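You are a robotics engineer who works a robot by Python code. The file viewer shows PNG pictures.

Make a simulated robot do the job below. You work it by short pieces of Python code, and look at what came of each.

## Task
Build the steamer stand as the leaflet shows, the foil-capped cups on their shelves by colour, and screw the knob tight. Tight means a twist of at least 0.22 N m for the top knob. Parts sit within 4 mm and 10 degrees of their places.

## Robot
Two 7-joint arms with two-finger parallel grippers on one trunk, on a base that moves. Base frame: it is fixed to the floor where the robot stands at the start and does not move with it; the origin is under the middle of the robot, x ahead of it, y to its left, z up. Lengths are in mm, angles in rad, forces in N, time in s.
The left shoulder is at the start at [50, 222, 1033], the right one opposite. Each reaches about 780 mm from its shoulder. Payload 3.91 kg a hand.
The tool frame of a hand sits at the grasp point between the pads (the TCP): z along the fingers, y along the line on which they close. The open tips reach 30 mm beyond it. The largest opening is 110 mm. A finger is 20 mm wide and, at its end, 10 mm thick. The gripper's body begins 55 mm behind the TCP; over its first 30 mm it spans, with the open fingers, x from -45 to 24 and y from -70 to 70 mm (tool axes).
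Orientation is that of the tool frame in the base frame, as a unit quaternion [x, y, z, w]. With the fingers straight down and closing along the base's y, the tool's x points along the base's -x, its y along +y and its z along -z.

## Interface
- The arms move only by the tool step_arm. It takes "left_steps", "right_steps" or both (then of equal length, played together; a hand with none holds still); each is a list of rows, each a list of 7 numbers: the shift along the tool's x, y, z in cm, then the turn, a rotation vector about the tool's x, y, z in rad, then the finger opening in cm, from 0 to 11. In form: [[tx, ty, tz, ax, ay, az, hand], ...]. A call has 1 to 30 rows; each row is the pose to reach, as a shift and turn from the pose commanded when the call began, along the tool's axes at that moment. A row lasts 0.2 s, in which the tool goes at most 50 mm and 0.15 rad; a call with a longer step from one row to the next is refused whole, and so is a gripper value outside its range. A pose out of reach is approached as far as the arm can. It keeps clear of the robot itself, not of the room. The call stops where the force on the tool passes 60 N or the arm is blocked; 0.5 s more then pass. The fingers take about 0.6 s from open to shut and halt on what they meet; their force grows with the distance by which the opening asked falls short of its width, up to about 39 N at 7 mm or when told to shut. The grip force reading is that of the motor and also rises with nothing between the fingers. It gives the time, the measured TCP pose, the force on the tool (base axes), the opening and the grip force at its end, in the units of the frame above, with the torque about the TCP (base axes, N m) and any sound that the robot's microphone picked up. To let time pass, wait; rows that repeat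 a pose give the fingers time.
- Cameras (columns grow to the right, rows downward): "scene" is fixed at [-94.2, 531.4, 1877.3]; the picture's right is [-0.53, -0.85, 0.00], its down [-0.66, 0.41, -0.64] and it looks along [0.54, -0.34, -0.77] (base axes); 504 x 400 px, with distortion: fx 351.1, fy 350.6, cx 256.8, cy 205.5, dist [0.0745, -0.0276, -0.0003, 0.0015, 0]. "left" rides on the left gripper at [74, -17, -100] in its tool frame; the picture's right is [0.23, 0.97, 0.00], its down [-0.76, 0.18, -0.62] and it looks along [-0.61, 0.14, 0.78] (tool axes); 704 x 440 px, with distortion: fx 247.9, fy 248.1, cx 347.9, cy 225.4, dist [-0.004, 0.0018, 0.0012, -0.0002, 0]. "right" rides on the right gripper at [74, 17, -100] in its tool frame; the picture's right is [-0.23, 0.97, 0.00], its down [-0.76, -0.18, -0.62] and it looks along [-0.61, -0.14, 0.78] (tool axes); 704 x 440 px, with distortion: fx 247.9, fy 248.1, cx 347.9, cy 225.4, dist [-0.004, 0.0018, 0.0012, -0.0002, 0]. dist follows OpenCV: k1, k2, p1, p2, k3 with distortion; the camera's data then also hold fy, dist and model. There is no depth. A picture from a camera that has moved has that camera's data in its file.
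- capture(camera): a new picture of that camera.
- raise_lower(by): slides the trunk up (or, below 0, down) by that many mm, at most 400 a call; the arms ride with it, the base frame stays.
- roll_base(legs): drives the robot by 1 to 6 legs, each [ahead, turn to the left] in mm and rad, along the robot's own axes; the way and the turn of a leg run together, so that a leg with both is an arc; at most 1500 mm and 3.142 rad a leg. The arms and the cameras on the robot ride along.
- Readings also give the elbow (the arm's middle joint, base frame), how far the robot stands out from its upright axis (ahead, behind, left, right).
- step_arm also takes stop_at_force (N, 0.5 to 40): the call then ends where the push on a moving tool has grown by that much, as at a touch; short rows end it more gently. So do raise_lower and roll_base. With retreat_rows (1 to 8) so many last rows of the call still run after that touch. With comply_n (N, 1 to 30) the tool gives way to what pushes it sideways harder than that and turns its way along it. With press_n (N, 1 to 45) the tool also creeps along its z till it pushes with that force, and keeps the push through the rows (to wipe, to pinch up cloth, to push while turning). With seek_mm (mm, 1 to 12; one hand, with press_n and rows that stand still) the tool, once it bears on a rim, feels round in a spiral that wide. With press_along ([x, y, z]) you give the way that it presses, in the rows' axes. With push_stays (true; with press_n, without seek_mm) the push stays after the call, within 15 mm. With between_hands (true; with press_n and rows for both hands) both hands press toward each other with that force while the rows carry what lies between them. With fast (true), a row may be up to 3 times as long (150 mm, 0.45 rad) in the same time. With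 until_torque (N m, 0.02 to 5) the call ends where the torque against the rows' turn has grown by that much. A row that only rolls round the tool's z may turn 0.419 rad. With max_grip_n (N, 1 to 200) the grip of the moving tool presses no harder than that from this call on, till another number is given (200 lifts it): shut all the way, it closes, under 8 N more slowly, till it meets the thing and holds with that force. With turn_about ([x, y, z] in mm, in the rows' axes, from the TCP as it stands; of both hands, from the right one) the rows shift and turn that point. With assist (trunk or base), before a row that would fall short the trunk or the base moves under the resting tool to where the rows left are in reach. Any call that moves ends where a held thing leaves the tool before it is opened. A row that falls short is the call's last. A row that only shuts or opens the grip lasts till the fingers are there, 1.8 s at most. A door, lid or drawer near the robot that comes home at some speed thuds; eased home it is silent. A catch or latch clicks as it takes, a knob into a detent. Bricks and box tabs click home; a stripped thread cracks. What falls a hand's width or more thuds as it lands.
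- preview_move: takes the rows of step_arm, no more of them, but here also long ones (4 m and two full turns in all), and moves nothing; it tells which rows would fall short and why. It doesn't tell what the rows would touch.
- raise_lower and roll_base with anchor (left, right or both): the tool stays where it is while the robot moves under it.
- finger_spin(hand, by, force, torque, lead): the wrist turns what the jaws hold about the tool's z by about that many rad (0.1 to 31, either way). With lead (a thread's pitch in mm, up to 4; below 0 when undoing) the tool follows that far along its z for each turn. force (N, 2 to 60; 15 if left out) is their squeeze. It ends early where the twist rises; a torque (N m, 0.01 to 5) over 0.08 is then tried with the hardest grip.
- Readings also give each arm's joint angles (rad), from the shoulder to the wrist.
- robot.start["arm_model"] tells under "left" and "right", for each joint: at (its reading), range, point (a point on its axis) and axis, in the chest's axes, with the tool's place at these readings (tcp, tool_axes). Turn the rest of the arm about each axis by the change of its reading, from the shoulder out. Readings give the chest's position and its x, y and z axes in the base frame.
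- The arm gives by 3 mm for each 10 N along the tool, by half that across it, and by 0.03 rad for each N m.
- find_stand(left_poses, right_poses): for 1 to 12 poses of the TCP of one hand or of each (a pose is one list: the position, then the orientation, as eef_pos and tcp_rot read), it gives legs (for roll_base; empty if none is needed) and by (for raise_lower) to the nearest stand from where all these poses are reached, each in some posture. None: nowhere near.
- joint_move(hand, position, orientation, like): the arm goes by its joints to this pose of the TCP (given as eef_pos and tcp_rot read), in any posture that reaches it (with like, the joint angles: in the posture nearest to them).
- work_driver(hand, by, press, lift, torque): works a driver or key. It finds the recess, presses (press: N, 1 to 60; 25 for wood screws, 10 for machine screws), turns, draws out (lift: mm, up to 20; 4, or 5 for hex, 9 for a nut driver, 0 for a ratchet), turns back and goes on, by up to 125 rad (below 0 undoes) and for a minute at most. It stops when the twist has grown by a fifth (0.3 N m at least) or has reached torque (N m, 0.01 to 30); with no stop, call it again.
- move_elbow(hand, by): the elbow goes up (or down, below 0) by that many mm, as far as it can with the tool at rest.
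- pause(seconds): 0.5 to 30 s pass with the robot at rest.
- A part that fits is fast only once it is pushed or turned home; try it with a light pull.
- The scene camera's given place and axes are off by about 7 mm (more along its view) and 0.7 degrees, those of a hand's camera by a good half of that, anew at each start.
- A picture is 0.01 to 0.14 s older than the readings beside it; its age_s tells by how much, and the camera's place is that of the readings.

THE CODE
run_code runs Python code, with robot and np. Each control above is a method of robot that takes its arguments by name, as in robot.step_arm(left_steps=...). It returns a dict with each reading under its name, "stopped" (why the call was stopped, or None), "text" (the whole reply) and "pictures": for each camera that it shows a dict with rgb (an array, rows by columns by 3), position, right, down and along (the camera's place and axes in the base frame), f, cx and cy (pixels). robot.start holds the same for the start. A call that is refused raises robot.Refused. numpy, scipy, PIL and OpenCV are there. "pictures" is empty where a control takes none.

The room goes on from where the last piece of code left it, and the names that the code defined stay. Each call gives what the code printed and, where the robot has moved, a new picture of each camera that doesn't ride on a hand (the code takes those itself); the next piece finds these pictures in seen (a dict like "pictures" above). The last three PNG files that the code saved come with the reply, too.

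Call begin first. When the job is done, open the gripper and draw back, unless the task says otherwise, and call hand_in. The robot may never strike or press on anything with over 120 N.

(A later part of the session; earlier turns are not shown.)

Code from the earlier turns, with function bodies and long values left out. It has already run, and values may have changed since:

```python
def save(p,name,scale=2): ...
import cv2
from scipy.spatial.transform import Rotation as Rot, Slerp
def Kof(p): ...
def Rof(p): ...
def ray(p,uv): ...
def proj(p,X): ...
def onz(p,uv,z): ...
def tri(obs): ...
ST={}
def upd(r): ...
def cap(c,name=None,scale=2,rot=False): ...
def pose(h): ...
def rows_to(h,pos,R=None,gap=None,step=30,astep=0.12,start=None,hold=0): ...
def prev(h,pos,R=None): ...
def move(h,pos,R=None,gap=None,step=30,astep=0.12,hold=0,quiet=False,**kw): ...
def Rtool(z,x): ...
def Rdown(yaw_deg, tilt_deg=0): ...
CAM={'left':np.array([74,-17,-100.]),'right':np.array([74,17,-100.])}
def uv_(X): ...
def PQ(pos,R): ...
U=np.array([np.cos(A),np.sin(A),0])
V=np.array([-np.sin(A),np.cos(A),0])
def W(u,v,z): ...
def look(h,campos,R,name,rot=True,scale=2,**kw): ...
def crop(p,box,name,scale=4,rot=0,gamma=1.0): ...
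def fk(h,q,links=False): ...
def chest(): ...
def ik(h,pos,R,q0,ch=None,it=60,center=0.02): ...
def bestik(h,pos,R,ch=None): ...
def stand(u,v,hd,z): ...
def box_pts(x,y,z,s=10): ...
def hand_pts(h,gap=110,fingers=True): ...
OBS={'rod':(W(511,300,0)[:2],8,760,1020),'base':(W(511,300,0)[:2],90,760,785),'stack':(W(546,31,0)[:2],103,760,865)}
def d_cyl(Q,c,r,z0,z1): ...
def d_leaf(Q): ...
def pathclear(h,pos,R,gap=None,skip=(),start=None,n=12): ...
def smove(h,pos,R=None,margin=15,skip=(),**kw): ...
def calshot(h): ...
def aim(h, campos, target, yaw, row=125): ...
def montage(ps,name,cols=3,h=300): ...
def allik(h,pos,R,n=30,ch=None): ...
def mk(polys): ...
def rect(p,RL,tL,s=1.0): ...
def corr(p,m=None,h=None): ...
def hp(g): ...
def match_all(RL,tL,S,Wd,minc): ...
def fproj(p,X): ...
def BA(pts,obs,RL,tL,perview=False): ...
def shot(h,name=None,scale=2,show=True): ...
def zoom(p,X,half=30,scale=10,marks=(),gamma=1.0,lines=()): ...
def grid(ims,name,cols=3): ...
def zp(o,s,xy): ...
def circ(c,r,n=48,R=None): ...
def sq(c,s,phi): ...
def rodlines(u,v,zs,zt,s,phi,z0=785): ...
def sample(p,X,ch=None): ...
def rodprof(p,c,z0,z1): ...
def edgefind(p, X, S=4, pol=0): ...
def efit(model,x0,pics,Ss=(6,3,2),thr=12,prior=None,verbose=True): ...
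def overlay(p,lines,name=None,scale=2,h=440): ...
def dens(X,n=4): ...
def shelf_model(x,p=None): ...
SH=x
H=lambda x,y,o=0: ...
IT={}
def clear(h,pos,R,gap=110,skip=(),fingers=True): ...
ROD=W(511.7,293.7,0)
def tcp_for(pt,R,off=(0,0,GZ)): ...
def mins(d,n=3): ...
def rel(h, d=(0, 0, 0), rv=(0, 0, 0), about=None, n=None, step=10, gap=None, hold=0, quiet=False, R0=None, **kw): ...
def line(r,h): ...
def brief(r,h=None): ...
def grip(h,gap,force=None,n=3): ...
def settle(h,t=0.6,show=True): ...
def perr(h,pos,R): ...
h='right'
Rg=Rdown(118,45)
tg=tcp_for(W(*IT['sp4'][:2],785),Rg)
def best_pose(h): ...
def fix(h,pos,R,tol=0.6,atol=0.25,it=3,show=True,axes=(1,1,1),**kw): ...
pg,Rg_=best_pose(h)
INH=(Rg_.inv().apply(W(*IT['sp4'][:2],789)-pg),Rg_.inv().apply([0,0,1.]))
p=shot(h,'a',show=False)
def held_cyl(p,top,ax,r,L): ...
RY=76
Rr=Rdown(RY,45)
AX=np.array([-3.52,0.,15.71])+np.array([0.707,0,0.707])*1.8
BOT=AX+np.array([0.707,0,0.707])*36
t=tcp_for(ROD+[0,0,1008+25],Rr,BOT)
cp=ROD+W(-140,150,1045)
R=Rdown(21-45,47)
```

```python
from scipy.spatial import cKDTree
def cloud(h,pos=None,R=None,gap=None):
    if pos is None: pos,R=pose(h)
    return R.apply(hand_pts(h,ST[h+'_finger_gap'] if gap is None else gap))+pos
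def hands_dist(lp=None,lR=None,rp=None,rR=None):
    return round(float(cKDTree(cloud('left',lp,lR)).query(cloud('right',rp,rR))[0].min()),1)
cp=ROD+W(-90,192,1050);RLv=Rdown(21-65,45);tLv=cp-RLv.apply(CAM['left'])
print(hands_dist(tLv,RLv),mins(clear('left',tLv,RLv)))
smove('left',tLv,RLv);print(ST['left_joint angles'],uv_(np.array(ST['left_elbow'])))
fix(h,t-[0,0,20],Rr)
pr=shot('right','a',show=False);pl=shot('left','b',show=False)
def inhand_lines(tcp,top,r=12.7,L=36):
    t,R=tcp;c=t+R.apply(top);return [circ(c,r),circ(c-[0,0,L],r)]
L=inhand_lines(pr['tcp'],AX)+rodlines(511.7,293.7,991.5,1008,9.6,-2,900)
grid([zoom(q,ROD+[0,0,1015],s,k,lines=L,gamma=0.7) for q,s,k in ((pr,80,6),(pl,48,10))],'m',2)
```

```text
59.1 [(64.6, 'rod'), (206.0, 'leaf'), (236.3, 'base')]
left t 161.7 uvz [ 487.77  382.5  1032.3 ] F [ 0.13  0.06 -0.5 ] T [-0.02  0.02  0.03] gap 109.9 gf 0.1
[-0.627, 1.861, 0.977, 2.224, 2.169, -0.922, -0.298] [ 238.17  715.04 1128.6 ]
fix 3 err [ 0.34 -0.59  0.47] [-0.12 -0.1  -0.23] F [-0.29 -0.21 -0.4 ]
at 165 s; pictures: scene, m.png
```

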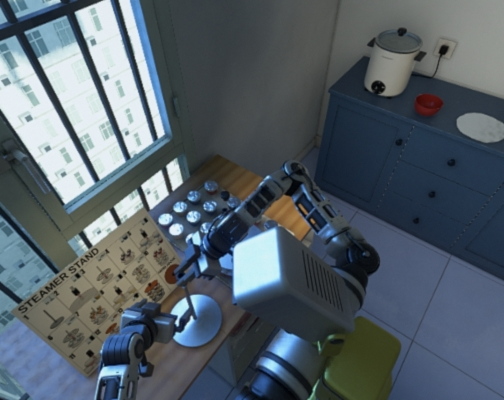

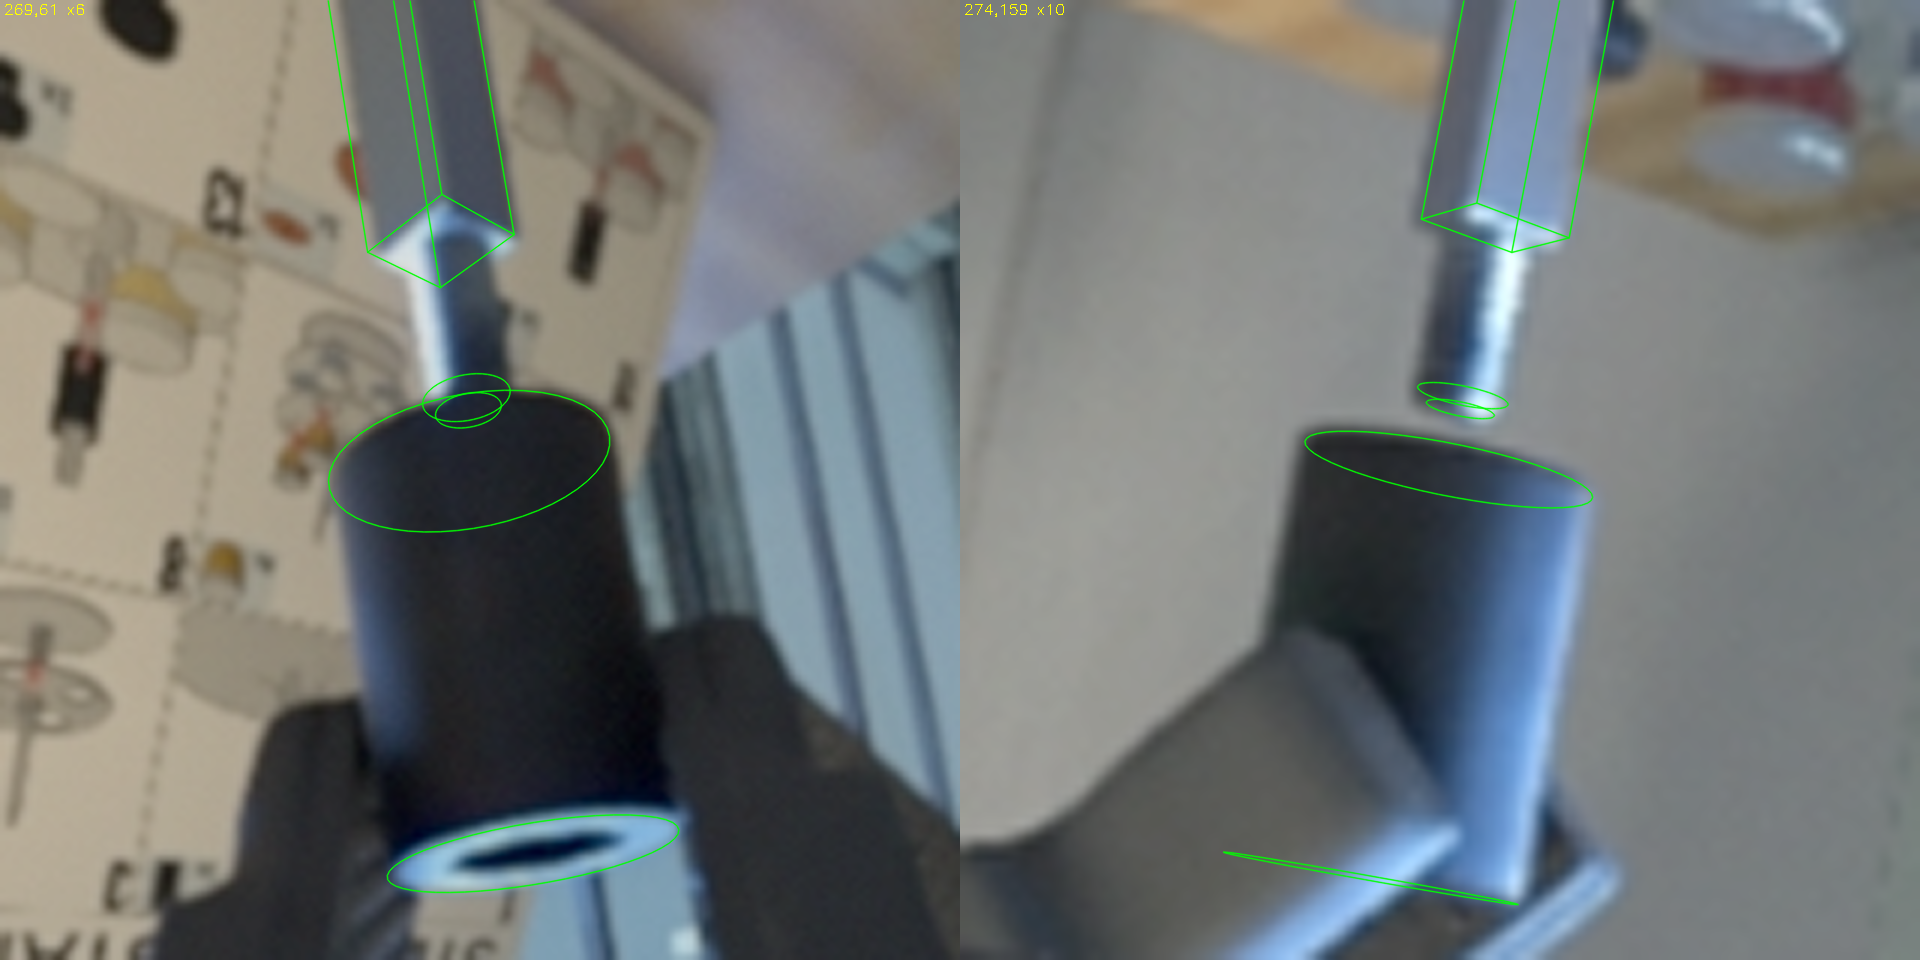

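```python
def silh(p,c,z0,z1,w,tol=2.0):
    d=(np.array(c)-p['position'])[:2];d/=np.linalg.norm(d);n=np.array([-d[1],d[0],0]);ss=np.arange(-w-tol-2,w+tol+2.01,0.1)
    prs=np.array([np.stack([sample(p,np.array([c[0],c[1],z])+ss[:,None]*n,ch) for ch in range(3)],1) for z in np.arange(z0,z1+.01,1.)])
    prs=np.log(prs+25)
    g=np.linalg.norm(prs[:,8:]-prs[:,:-8],axis=2).mean(0);s2=ss[4:-4];e=[]
    for sg in (-1,1):
        m=np.abs(s2-sg*w)<tol;k=np.argmax(g*m);ww=np.clip(g-0.7*g[k],0,None)*(np.abs(s2-s2[k])<1.2);e.append((ww*s2).sum()/ww.sum())
    return n,(e[0]+e[1])/2,(e[1]-e[0])/2
def rodw(p,phi=-2,s=9.7):
    d=(ROD-p['position'])[:2];a=np.arctan2(d[1],d[0])-np.radians(21+phi);return s/2*(abs(np.cos(a))+abs(np.sin(a)))
def reloff(ps,zp_,zr,w=12.7):
    Aa=[];b=[]
    for p in ps:
        n,o1,w1=silh(p,ROD,*zp_,w,2.5);n,o2,w2=silh(p,ROD,*zr,rodw(p),1.6)
        print('  ',p['hand'],'part',round(o1,2),round(w1,2),'rod',round(o2,2),round(w2,2),round(rodw(p),2));Aa.append(n[:2]);b.append(o1-o2)
    x=np.linalg.solve(Aa,b);x=np.r_[x,0];print('   part-rod uv',uv_(x));return x
off=reloff([pr,pl],(1016,1026),(970,986))
rel(h,-off+[0,0,-12],step=3,stop_at_force=2.5);settle(h)
pr=shot('right','a',show=False);pl=shot('left','b',show=False)
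off=reloff([pr,pl],(1004,1014),(965,983))
```

```text
right part -0.37 12.48 rod 0.48 6.56 6.82
   left part 0.16 12.93 rod -0.64 6.55 6.58
   part-rod uv [ 0.97 -0.17  0.  ]
right t 166.9 uvz [ 503.58  283.03 1047.7 ] F [ 0.61  0.19 -0.3 ] T [-0.03 -0.03 -0.02] gap 24.5 gf 19.0
right t 167.5 uvz [ 503.45  282.98 1048.  ] F [-0.3   0.33 -0.3 ] T [-0.01  0.03 -0.01] gap 24.5 gf 18.6
   right part 0.33 12.54 rod 0.99 6.52 6.82
   left part -1.18 12.09 rod -0.67 6.55 6.58
   part-rod uv [-0.04 -1.04  0.  ]
at 168 s; pictures: scene
```

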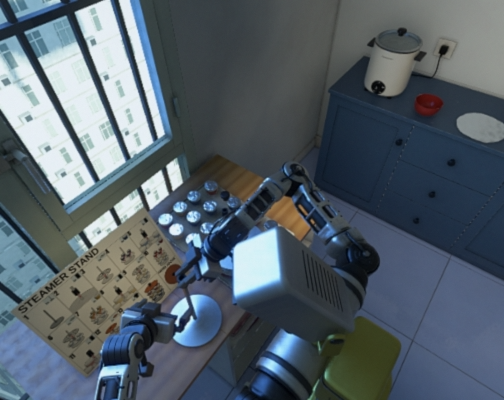

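```python
def strip(p,c,z0,z1,half=25,k=12,gamma=0.7,vl=()):
    d=(np.array(c)-p['position'])[:2];d/=np.linalg.norm(d);n=np.array([-d[1],d[0],0])
    ss=np.arange(half,-half,-1/k);zs=np.arange(z1,z0,-1/k);S_,Z_=np.meshgrid(ss,zs)
    X=np.array([c[0],c[1],0])+S_.reshape(-1,1)*n+Z_.reshape(-1,1)*np.array([0,0,1.])
    q=fproj(p,X).astype(np.float32).reshape(*S_.shape,2)
    a=cv2.remap((255*(p['rgb']/255.)**gamma).astype(np.uint8),q,None,cv2.INTER_CUBIC)
    for s_ in vl:
        x=int(round((half-s_)*k));a[::4,x]=(255,0,0)
    for z in range(int(np.ceil(z0/10)*10),int(z1),10):
        y=int((z1-z)*k);cv2.line(a,(0,y),(12,y),(255,255,0),1);cv2.putText(a,str(z),(14,y+4),0,0.4,(255,255,0),1)
    return a
grid([strip(p,ROD,965,1045,vl=(-12.7,-rodw(p),rodw(p),12.7)) for p in (pr,pl)],'m',2)
```

```text
at 168 s; pictures: m.png
```

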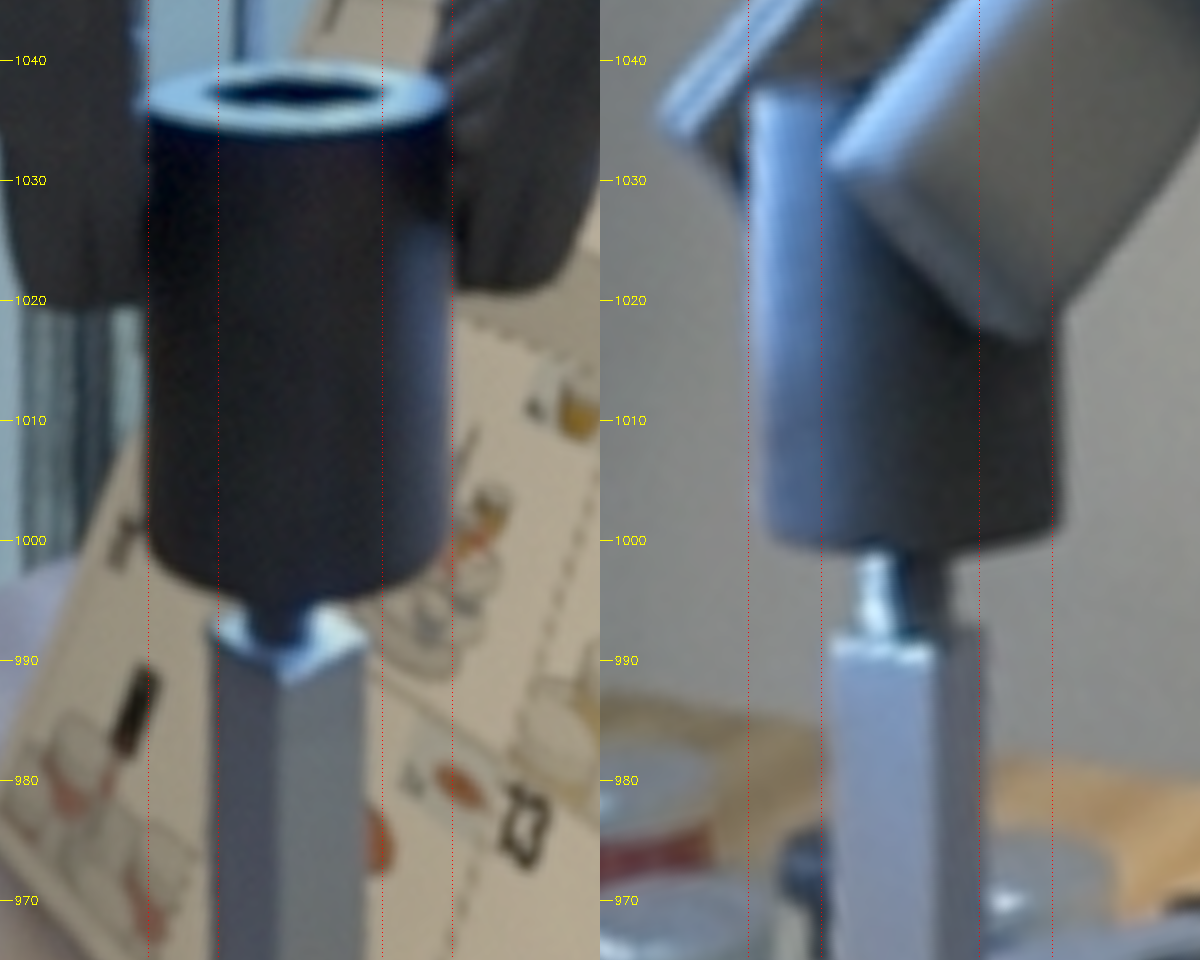

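```python
rel(h,W(0,0.9,-5),step=3,stop_at_force=2.5)
r=rel(h,[0,0,-20],step=2,stop_at_force=2.5);settle(h,1.0)
pr=shot('right','a',show=False);pl=shot('left','b',show=False)
grid([strip(p,ROD,945,1025,vl=(-12.7,-rodw(p),rodw(p),12.7)) for p in (pr,pl)],'m',2)
```

```text
right t 168.4 uvz [ 503.41  282.88 1042.9 ] F [-0.35 -0.08  0.1 ] T [-0.01  0.01 -0.03] gap 24.5 gf 19.0
right t 170.8 uvz [ 501.7   284.29 1022.4 ] F [-0.66  0.79 -0.7 ] T [-0.   -0.01 -0.04] gap 24.5 gf 18.6
right t 171.8 uvz [ 501.65  284.42 1022.5 ] F [-0.24 -0.34  0.1 ] T [-0.01  0.01 -0.01] gap 24.5 gf 18.8
at 172 s; pictures: scene, m.png
```

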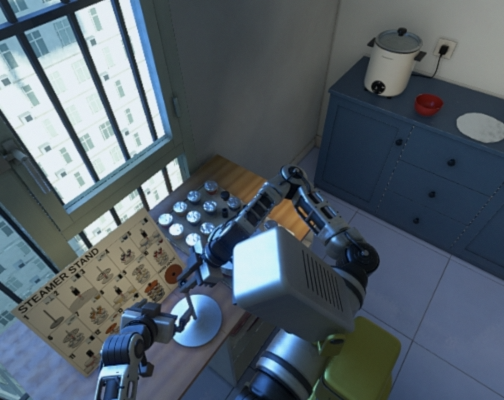

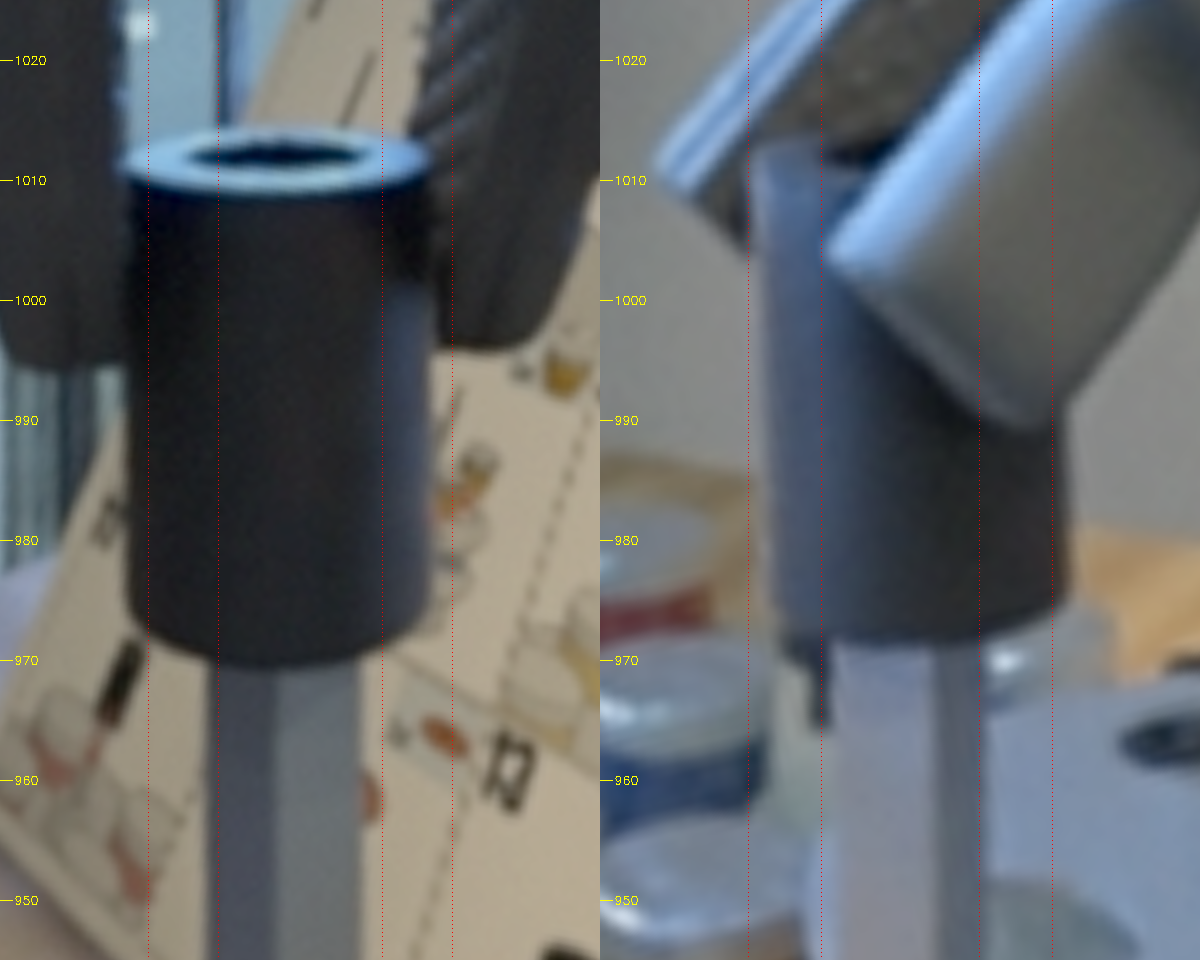

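```python
MID=AX+np.array([0.707,0,0.707])*18
rel(h,W(0.6,0.1,0),pose(h)[1].apply([0,1,0])*np.radians(-2.0)*(1 if (Rdown(RY,47)*Rdown(RY,45).inv()).as_rotvec()@Rr.apply([0,1,0])<0 else -1),about=MID,stop_at_force=2.5)
def force(h,t=0.8):
    r=settle(h,t,False);return np.array(r[h+'_contact_force']),np.array(r[h+'_wrist_torque'])
def slide(h,about,xy,zend,dz=25,stopf=3,Rref=None,F0=np.zeros(3),gain=0.6):
    # lead tool point 'about' down the vertical line xy to height zend
    xy=np.array(xy,float)[:2].copy()
    for i in range(20):
        F,T=force(h,0.6);F=F-F0;pp,RR=best_pose(h);c=pp+RR.apply(about)
        lat=np.r_[F[:2],0]
        if np.linalg.norm(lat)>1.0: xy+=np.clip(lat[:2]*0.25,-0.8,0.8)
        e=np.r_[xy-c[:2],0]
        print(' z',round(c[2],1),'e',uv_(e)[:2],'F',uv_(F),'T',uv_(T))
        if c[2]<zend+1.2: return True
        rv=np.zeros(3) if Rref is None else (Rref*RR.inv()).as_rotvec()*0.4
        r=rel(h,e*gain+[0,0,-min(dz,c[2]-zend)],rv,about=about,step=5,stop_at_force=stopf,quiet=True,R0=RR)
        if r['stopped']: return False
F,T=force(h);pp,RR=best_pose(h);c=pp+RR.apply(MID);print(uv_(c),F,np.degrees((RR*Rdown(RY,47).inv()).as_rotvec()))
slide(h,MID,(c+ROD)/2,900,Rref=Rdown(RY,47))
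pr=shot('right','a',show=False);pl=shot('left','b',show=False)
grid([strip(p,ROD,850,930,vl=(-12.7,-rodw(p),rodw(p),12.7)) for p in (pr,pl)],'m',2)
```

```text
right t 172.4 uvz [ 503.51  282.85 1022.1 ] F [ 0.39  1.03 -1.  ] T [-0.02 -0.02  0.  ] gap 24.5 gf 18.5
[511.21 294.41 994.29] [-0.3  0.2  1.1] [0.02 0.07 0.09]
 z 994.3 e [ 0.3  -0.38] F [ 0.35  0.08 -0.3 ] T [0.01 0.01 0.  ]
 z 969.2 e [0.05 0.08] F [-0.09 -0.5   0.  ] T [ 0.03  0.03 -0.01]
 z 945.0 e [0.41 0.41] F [-0.77 -0.88 -1.2 ] T [-0.   -0.01  0.02]
right t 179.6 uvz [503.75 282.65 961.1 ] F [ 0.47 -0.18  0.2 ] T [-0.04 -0.02  0.  ] gap 24.5 gf 18.8
  > stopped in row 5 (right hand): the force on the tool changed by as much as was asked; the commanded pose now lies on the row's line, as far along as the tool got
at 180 s; pictures: scene, m.png
```

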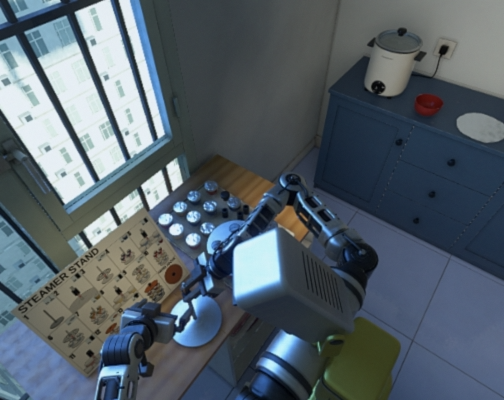

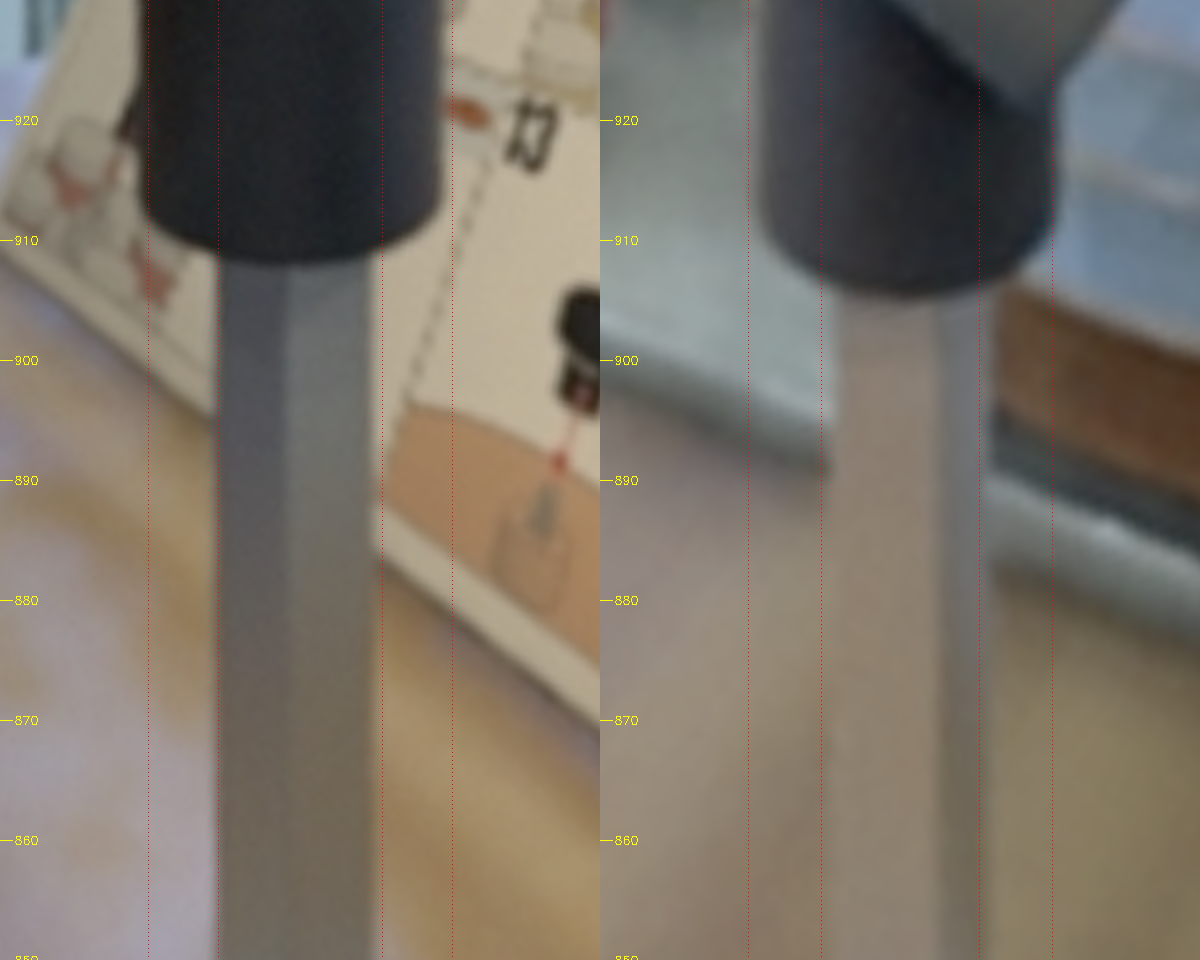

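```python
def slide_to(h,about,xy,zend,**kw):
    for k in range(5):
        if slide(h,about,xy,zend,**kw): return True
        F,T=force(h,0.8);F=F-kw.get('F0',0)
        if np.linalg.norm(F)>2.0: print('force stays',F);return False
    return False
XY=(c+ROD)/2
ok=slide_to(h,MID,XY,795,Rref=Rdown(RY,47),stopf=4)
print(ST['right_joint angles'],uv_(np.array(ST['right_elbow'])),mins(clear(h,*pose(h),25,fingers=False)))
if ok:
    r=rel(h,[0,0,-18],step=1.5,stop_at_force=3);settle(h)
    pp,RR=best_pose(h);print('bottom',uv_(pp+RR.apply(BOT)))
pr=shot('right','a')
```

```text
z 932.7 e [-1.06 -1.22] F [-2.55 -1.06 -0.3 ] T [-0.09  0.05  0.02]
 z 908.0 e [-0.97 -0.38] F [-0.08  0.35 -0.1 ] T [-0.04 -0.02  0.  ]
 z 883.1 e [-1.39  0.52] F [-1.16  0.34  0.1 ] T [-0.01 -0.03 -0.01]
 z 858.9 e [0.76 0.49] F [1.74 2.87 1.  ] T [0.03 0.01 0.03]
 z 834.0 e [ 0.44 -0.15] F [ 0.02 -0.22 -0.8 ] T [-0.01  0.   -0.02]
 z 808.8 e [0.5  0.96] F [1.05 2.17 0.6 ] T [ 0.07 -0.03  0.01]
 z 794.6 e [0.03 0.53] F [ 0.63 -0.03  0.8 ] T [ 0.    0.03 -0.01]
[1.295, 0.431, -1.662, 2.08, 0.623, -0.932, 0.927] [ 429.27 -118.72  975.3 ] [(15.7, 'rod'), (51.2, 'stack'), (56.7, 'table')]
right t 195.1 uvz [502.93 282.75 812.  ] F [ 0.17  1.01 -0.7 ] T [ 0.04 -0.    0.03] gap 24.5 gf 18.7
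  > stopped in row 9 (right hand): the force on the tool changed by as much as was asked; the commanded pose now lies on the row's line, as far along as the tool got
right t 195.7 uvz [502.93 282.75 812.  ] F [-0.18 -0.47 -0.9 ] T [-0.02 -0.02 -0.03] gap 24.5 gf 18.4
bottom [511.55 294.79 766.39]
at 196 s; pictures: scene, a.png
```

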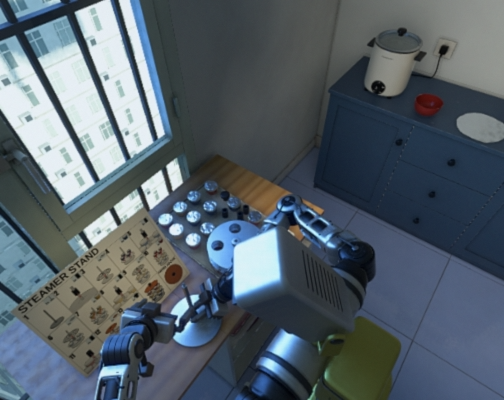

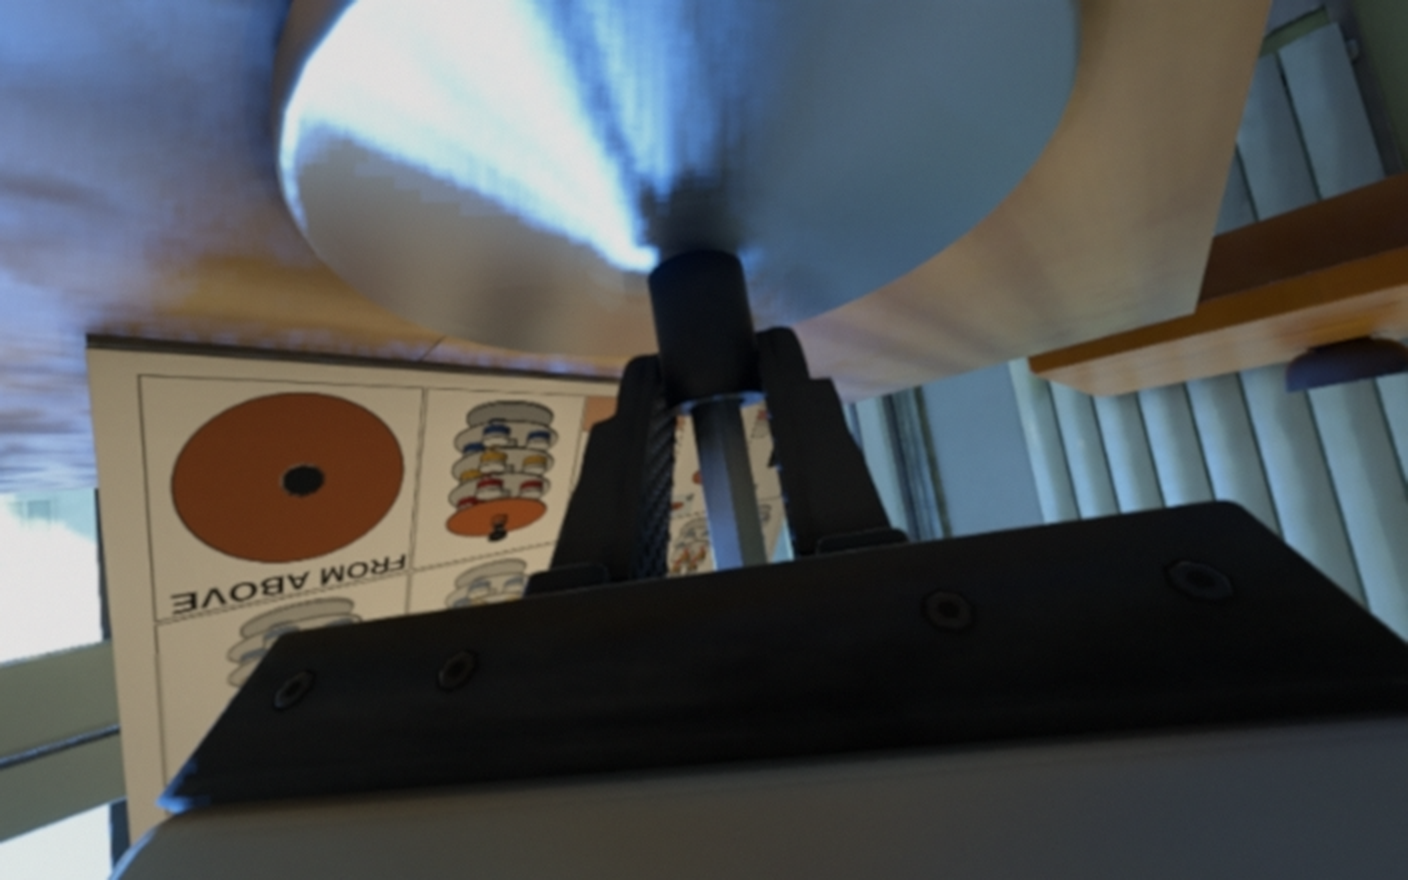

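```python
grip(h,4.4,n=4)
def back(h,d,up=0,**kw):
    return rel(h,-pose(h)[1].apply([0,0,1.])*d+[0,0,up],step=15,**kw)
back(h,80)
settle(h);p=shot(h,'a',show=False)
L=[circ(ROD+[0,0,765.5],12.7),circ(ROD+[0,0,801.5],12.7)]+rodlines(511.7,293.7,991.5,1008,9.6,-2,801)
grid([zoom(p,ROD+[0,0,800],70,6,lines=L,gamma=0.7)],'m',1)
RV=[]
grip(h,9,n=2)
for a,z in [(20,900),(70,900),(110,900)]:
    d=W(np.cos(np.radians(a)),np.sin(np.radians(a)),0)
    R=Rdown(21+a,50);cp=ROD-d*175+[0,0,z+30]
    try:
        smove(h,cp-R.apply(CAM[h]),R,margin=12,quiet=True);settle(h,0.5,False);RV.append(shot(h));print('ok',a,ST['right_joint angles'],hands_dist())
    except RuntimeError as e: print(a,e)
grid([strip(p,ROD,850,930,half=12,k=12,vl=(-rodw(p),rodw(p))) for p in RV],'b',3)
```

```text
right t 196.8 uvz [502.93 282.75 812.  ] F [ 0.27 -0.42  0.  ] T [ 0.   -0.02 -0.01] gap 44.2 gf 0.1
right t 198.5 uvz [468.75 235.56 865.6 ] F [-0.12  0.26  0.  ] T [-0.01  0.01  0.03] gap 44.2 gf 0.0
right t 199.1 uvz [468.73 235.78 865.5 ] F [ 0.57  0.1  -0.4 ] T [-0.   -0.01  0.01] gap 44.2 gf 0.0
right t 199.8 uvz [468.77 235.88 865.5 ] F [-0.1  -0.82 -0.1 ] T [-0.03 -0.03 -0.01] gap 90.2 gf 0.1
ok 20 [1.407, 0.18, -1.477, 2.288, 0.604, -1.796, 1.559] 21.3
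ok 70 [1.459, 0.672, -1.482, 2.138, 1.262, -0.791, 0.326] 84.3
ok 110 [1.382, 0.435, -1.328, 1.527, 2.079, -1.171, -0.963] 122.3
at 207 s; pictures: scene, m.png, b.png
```

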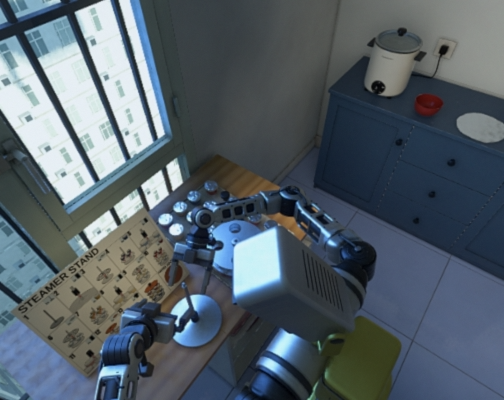

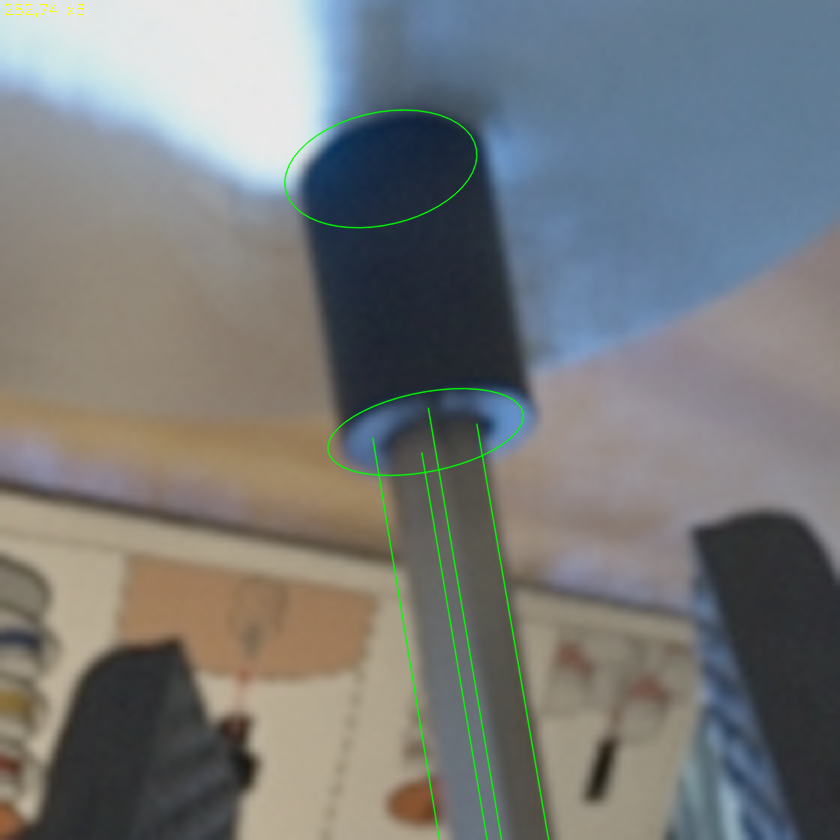

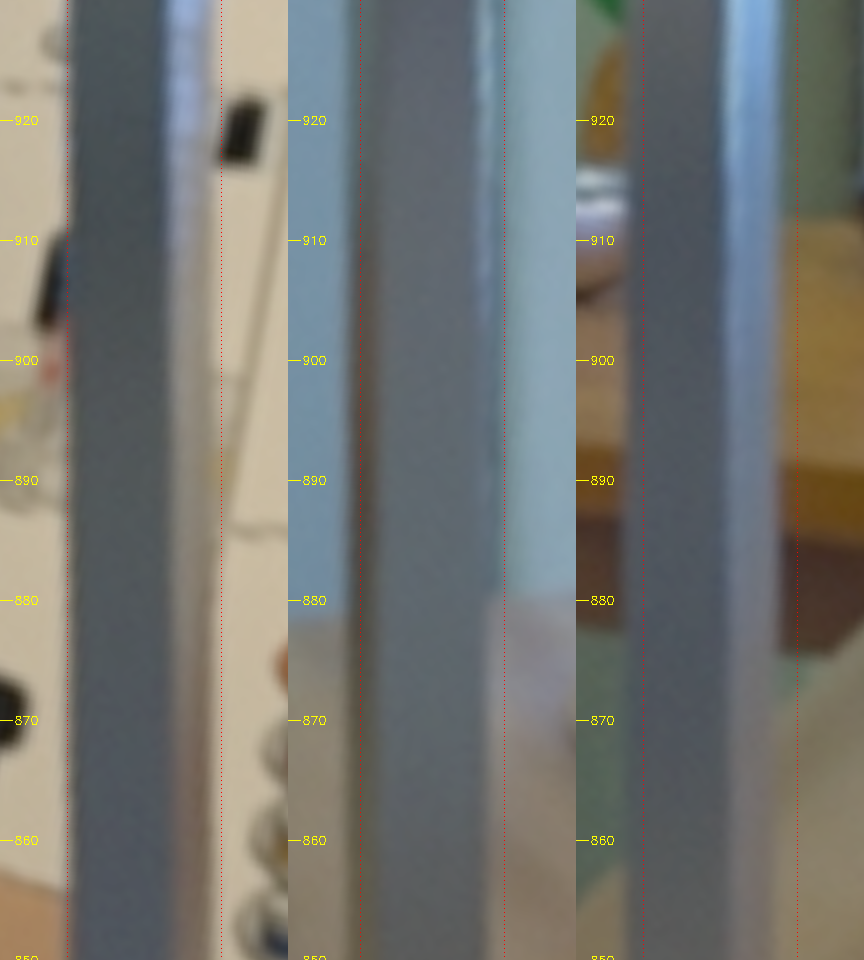

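```python
ROD=W(510.8,293.6,0);PHI=-3.0
OBS['rod']=(ROD[:2],8,760,1009)
_sm=smove
def smove(h,pos,R=None,margin=15,skip=(),hm=20,**kw):
    R=pose(h)[1] if R is None else R
    k,d=pathclear(h,pos,R,skip=skip)
    if d<margin: raise RuntimeError(f'too close to {k}: {d}')
    o='left' if h=='right' else 'right';tr=cKDTree(cloud(o));p0,R0=pose(h);rv=(R0.inv()*R).as_rotvec()
    dd=min(tr.query(cloud(h,p0+(np.array(pos)-p0)*s,R0*Rot.from_rotvec(rv*s)))[0].min() for s in np.linspace(0.1,1,8))
    if dd<hm: raise RuntimeError(f'too close to other hand {dd}')
    t=prev(h,pos,R)
    if 'every row' not in t: raise RuntimeError(t)
    return move(h,pos,R,**kw)
def leftview(dist,z,tilt,ang=-65):
    cp=ROD-W(np.cos(np.radians(ang)),np.sin(np.radians(ang)),0)*dist+[0,0,z];R=Rdown(21+ang,tilt)
    smove('left',cp-R.apply(CAM['left']),R,quiet=True);settle('left',0.5,False)
    Q=cloud('left');print('left hand radial clearance',np.linalg.norm((Q-ROD)[:,:2],axis=1).min(),ST['left_joint angles'],uv_(np.array(ST['left_elbow'])))
leftview(280,1005,55)
Rs=Rdown(76,45);D=W(np.cos(np.radians(55)),np.sin(np.radians(55)),0)
def hub_tcp(c,R,zplate):
    d=R.apply([0,0,1.])*[1,1,0];d/=np.linalg.norm(d);return np.array([c[0],c[1],zplate+28.7])-13.4*d
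tg=hub_tcp(W(552.3,24.8,0),Rs,826.6)
smove(h,W(520,100,960),Rs,gap=5,quiet=True)
smove(h,tg+[0,0,60],Rs,quiet=True)
fix(h,tg+[0,0,60],Rs,tol=1)
p=shot(h,'a',show=False)
def shelf_pose_model(x,p=None): return shelf_model([*x,*SH[4:]])
x=efit(shelf_pose_model,SH[:4],[p],Ss=(4,2,2),prior=[3,3,1,3])
overlay(p,shelf_pose_model(x),'a')
```

```text
left hand radial clearance 130.61334780278034 [-0.611, 1.438, 0.934, 2.279, 2.161, -1.035, -0.545] [ 163.55  734.69 1027.8 ]
fix 3 err [0.95 0.37 0.87] [-0.45  0.02  0.07] F [-0.42  0.59 -0.4 ]
fit [553.77  24.95 826.9   -2.43] n 179 med 0.17
at 215 s; pictures: scene, a.png
```

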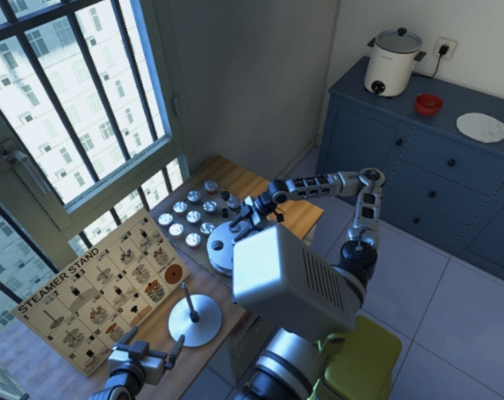

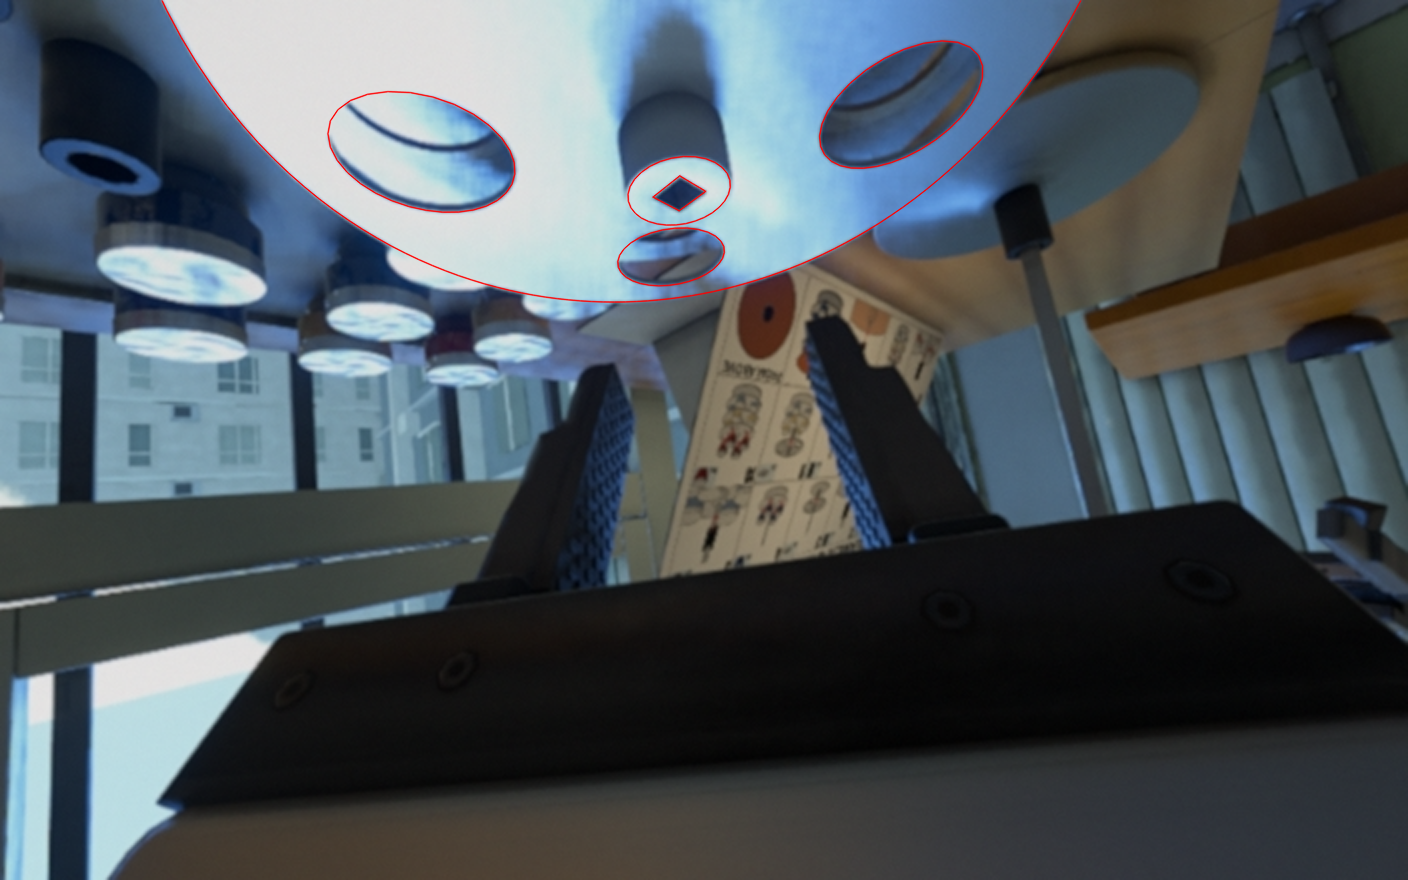

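```python
tg=hub_tcp(W(553,24.9,0),Rs,826.7)
pp,RR=best_pose(h)
rel(h,tg+[0,0,6]-pp,(Rs*RR.inv()).as_rotvec(),step=6,stop_at_force=3.5,gap=4.2)
settle(h);pp,RR=best_pose(h)
rel(h,tg-pp,step=2,stop_at_force=3)
settle(h);p=shot(h,'a',show=False);print(uv_(p['tcp'][0]-tg))
x=efit(shelf_pose_model,SH[:4],[p],Ss=(4,2,2),prior=[3,3,1,3])
overlay(p,shelf_pose_model(x),'a')
```

```text
right t 217.8 uvz [543.89  14.13 862.1 ] F [-0.13 -0.06  0.1 ] T [-0.02 -0.02  0.01] gap 42.5 gf 0.1
right t 218.4 uvz [543.83  14.26 862.5 ] F [-0.52  0.31 -0.2 ] T [ 0.01  0.02 -0.01] gap 42.5 gf 0.1
right t 220.1 uvz [546.66  13.81 857.7 ] F [ 0.4  -0.37  1.1 ] T [ 0.01 -0.03 -0.01] gap 42.4 gf 0.1
  > stopped in row 4 (right hand): the force on the tool changed by as much as was asked; the commanded pose now lies on the row's line, as far along as the tool got
right t 220.7 uvz [546.66  13.81 857.7 ] F [ 0.35  0.08 -0.2 ] T [-0.02  0.01  0.01] gap 42.1 gf 0.0
[ 1.43 -0.28  1.84]
fit [553.87  24.72 828.06  -2.36] n 179 med 0.35
at 221 s; pictures: scene, a.png
```

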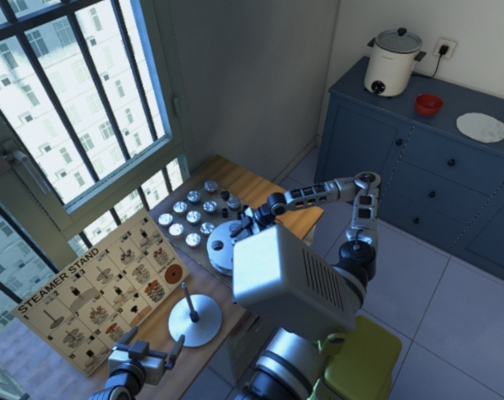

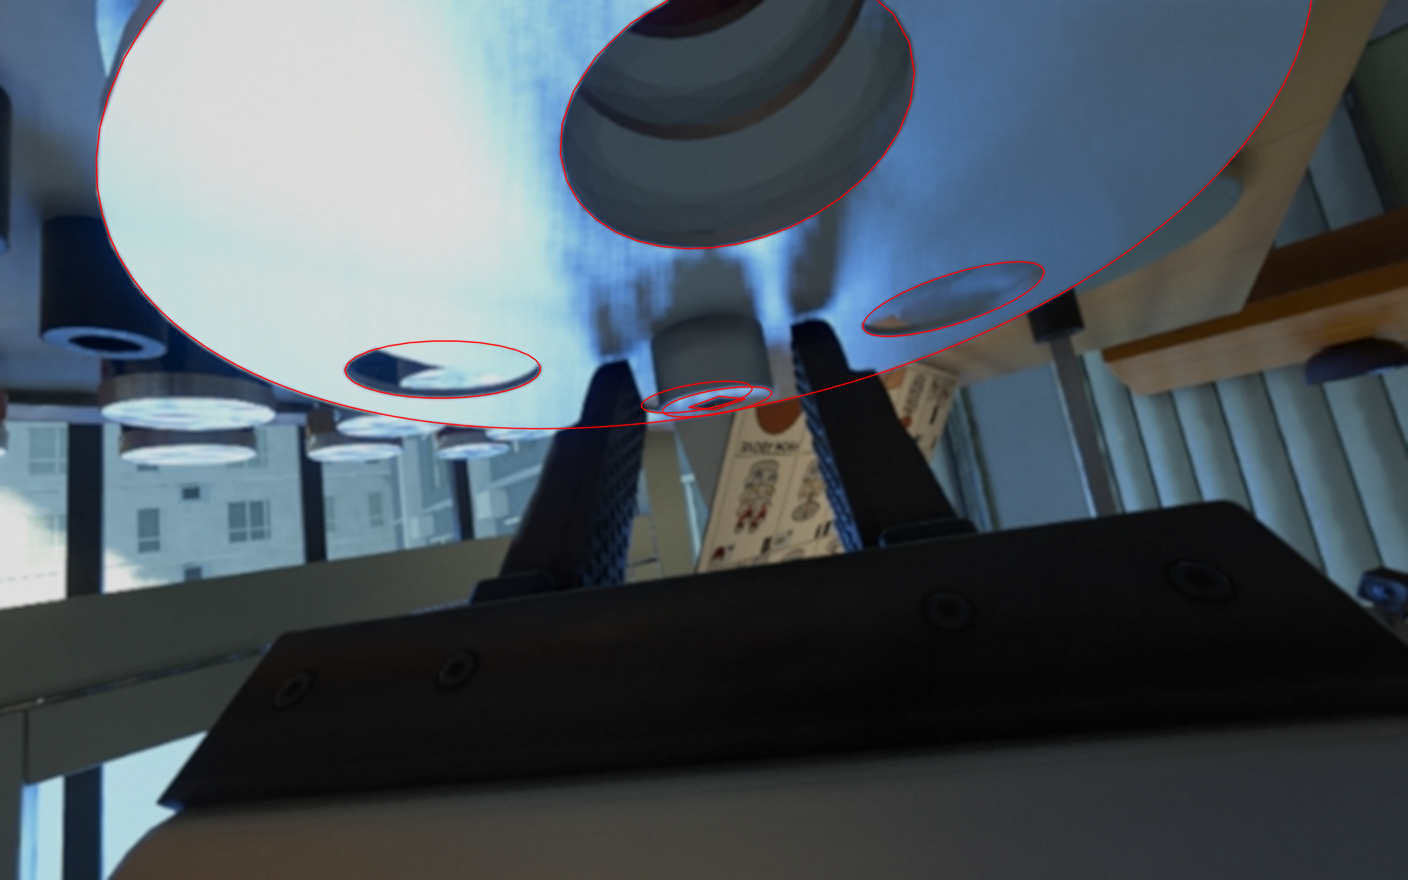

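```python
F0,T0=force(h,1.5)
grip(h,0,force=200,n=5)
rel(h,[0,0,25],step=4)
F1,T1=force(h,1.5);print('load',uv_(F1-F0),uv_(T1-T0))
p=shot(h,'a',show=False)
def shelf6(x,p=None):
    u,v,z,phi,ax,ay=x;c=W(u,v,z);Rt=Rot.from_rotvec(np.radians(ax)*U+np.radians(ay)*V)
    return [Rt.apply(L-c)+c for L in shelf_model([u,v,z,phi,*SH[4:]])]
x=efit(shelf6,[553.5,24.8,853,-2.4,0,0],[p],Ss=(6,3,2,2),prior=[3,3,3,3,3,3])
overlay(p,shelf6(x),'a')
def inhand_shelf(p,x):
    t,R=p['tcp'];c=W(*x[:3]);Rt=Rot.from_rotvec(np.radians(x[4])*U+np.radians(x[5])*V)*Rot.from_euler('z',21+x[3],degrees=True)
    return R.inv().apply(c-t),R.inv()*Rt
SC,SR=inhand_shelf(p,x);print(SC)
```

```text
right t 223.6 uvz [546.6   13.94 857.8 ] F [-0.4  0.9 -0.3] T [0.02 0.03 0.03] gap 29.0 gf 39.0
right t 225.4 uvz [545.91  14.1  880.6 ] F [-0.06  0.13 -2.1 ] T [-0.06  0.04  0.  ] gap 29.0 gf 38.9
load [-0.17 -0.15 -2.9 ] [-0.04 -0.   -0.03]
fit [552.73  25.26 851.8   -2.44  -0.06  -0.05] n 180 med 0.21
[11.41  0.41 29.9 ]
at 227 s; pictures: scene, a.png
```

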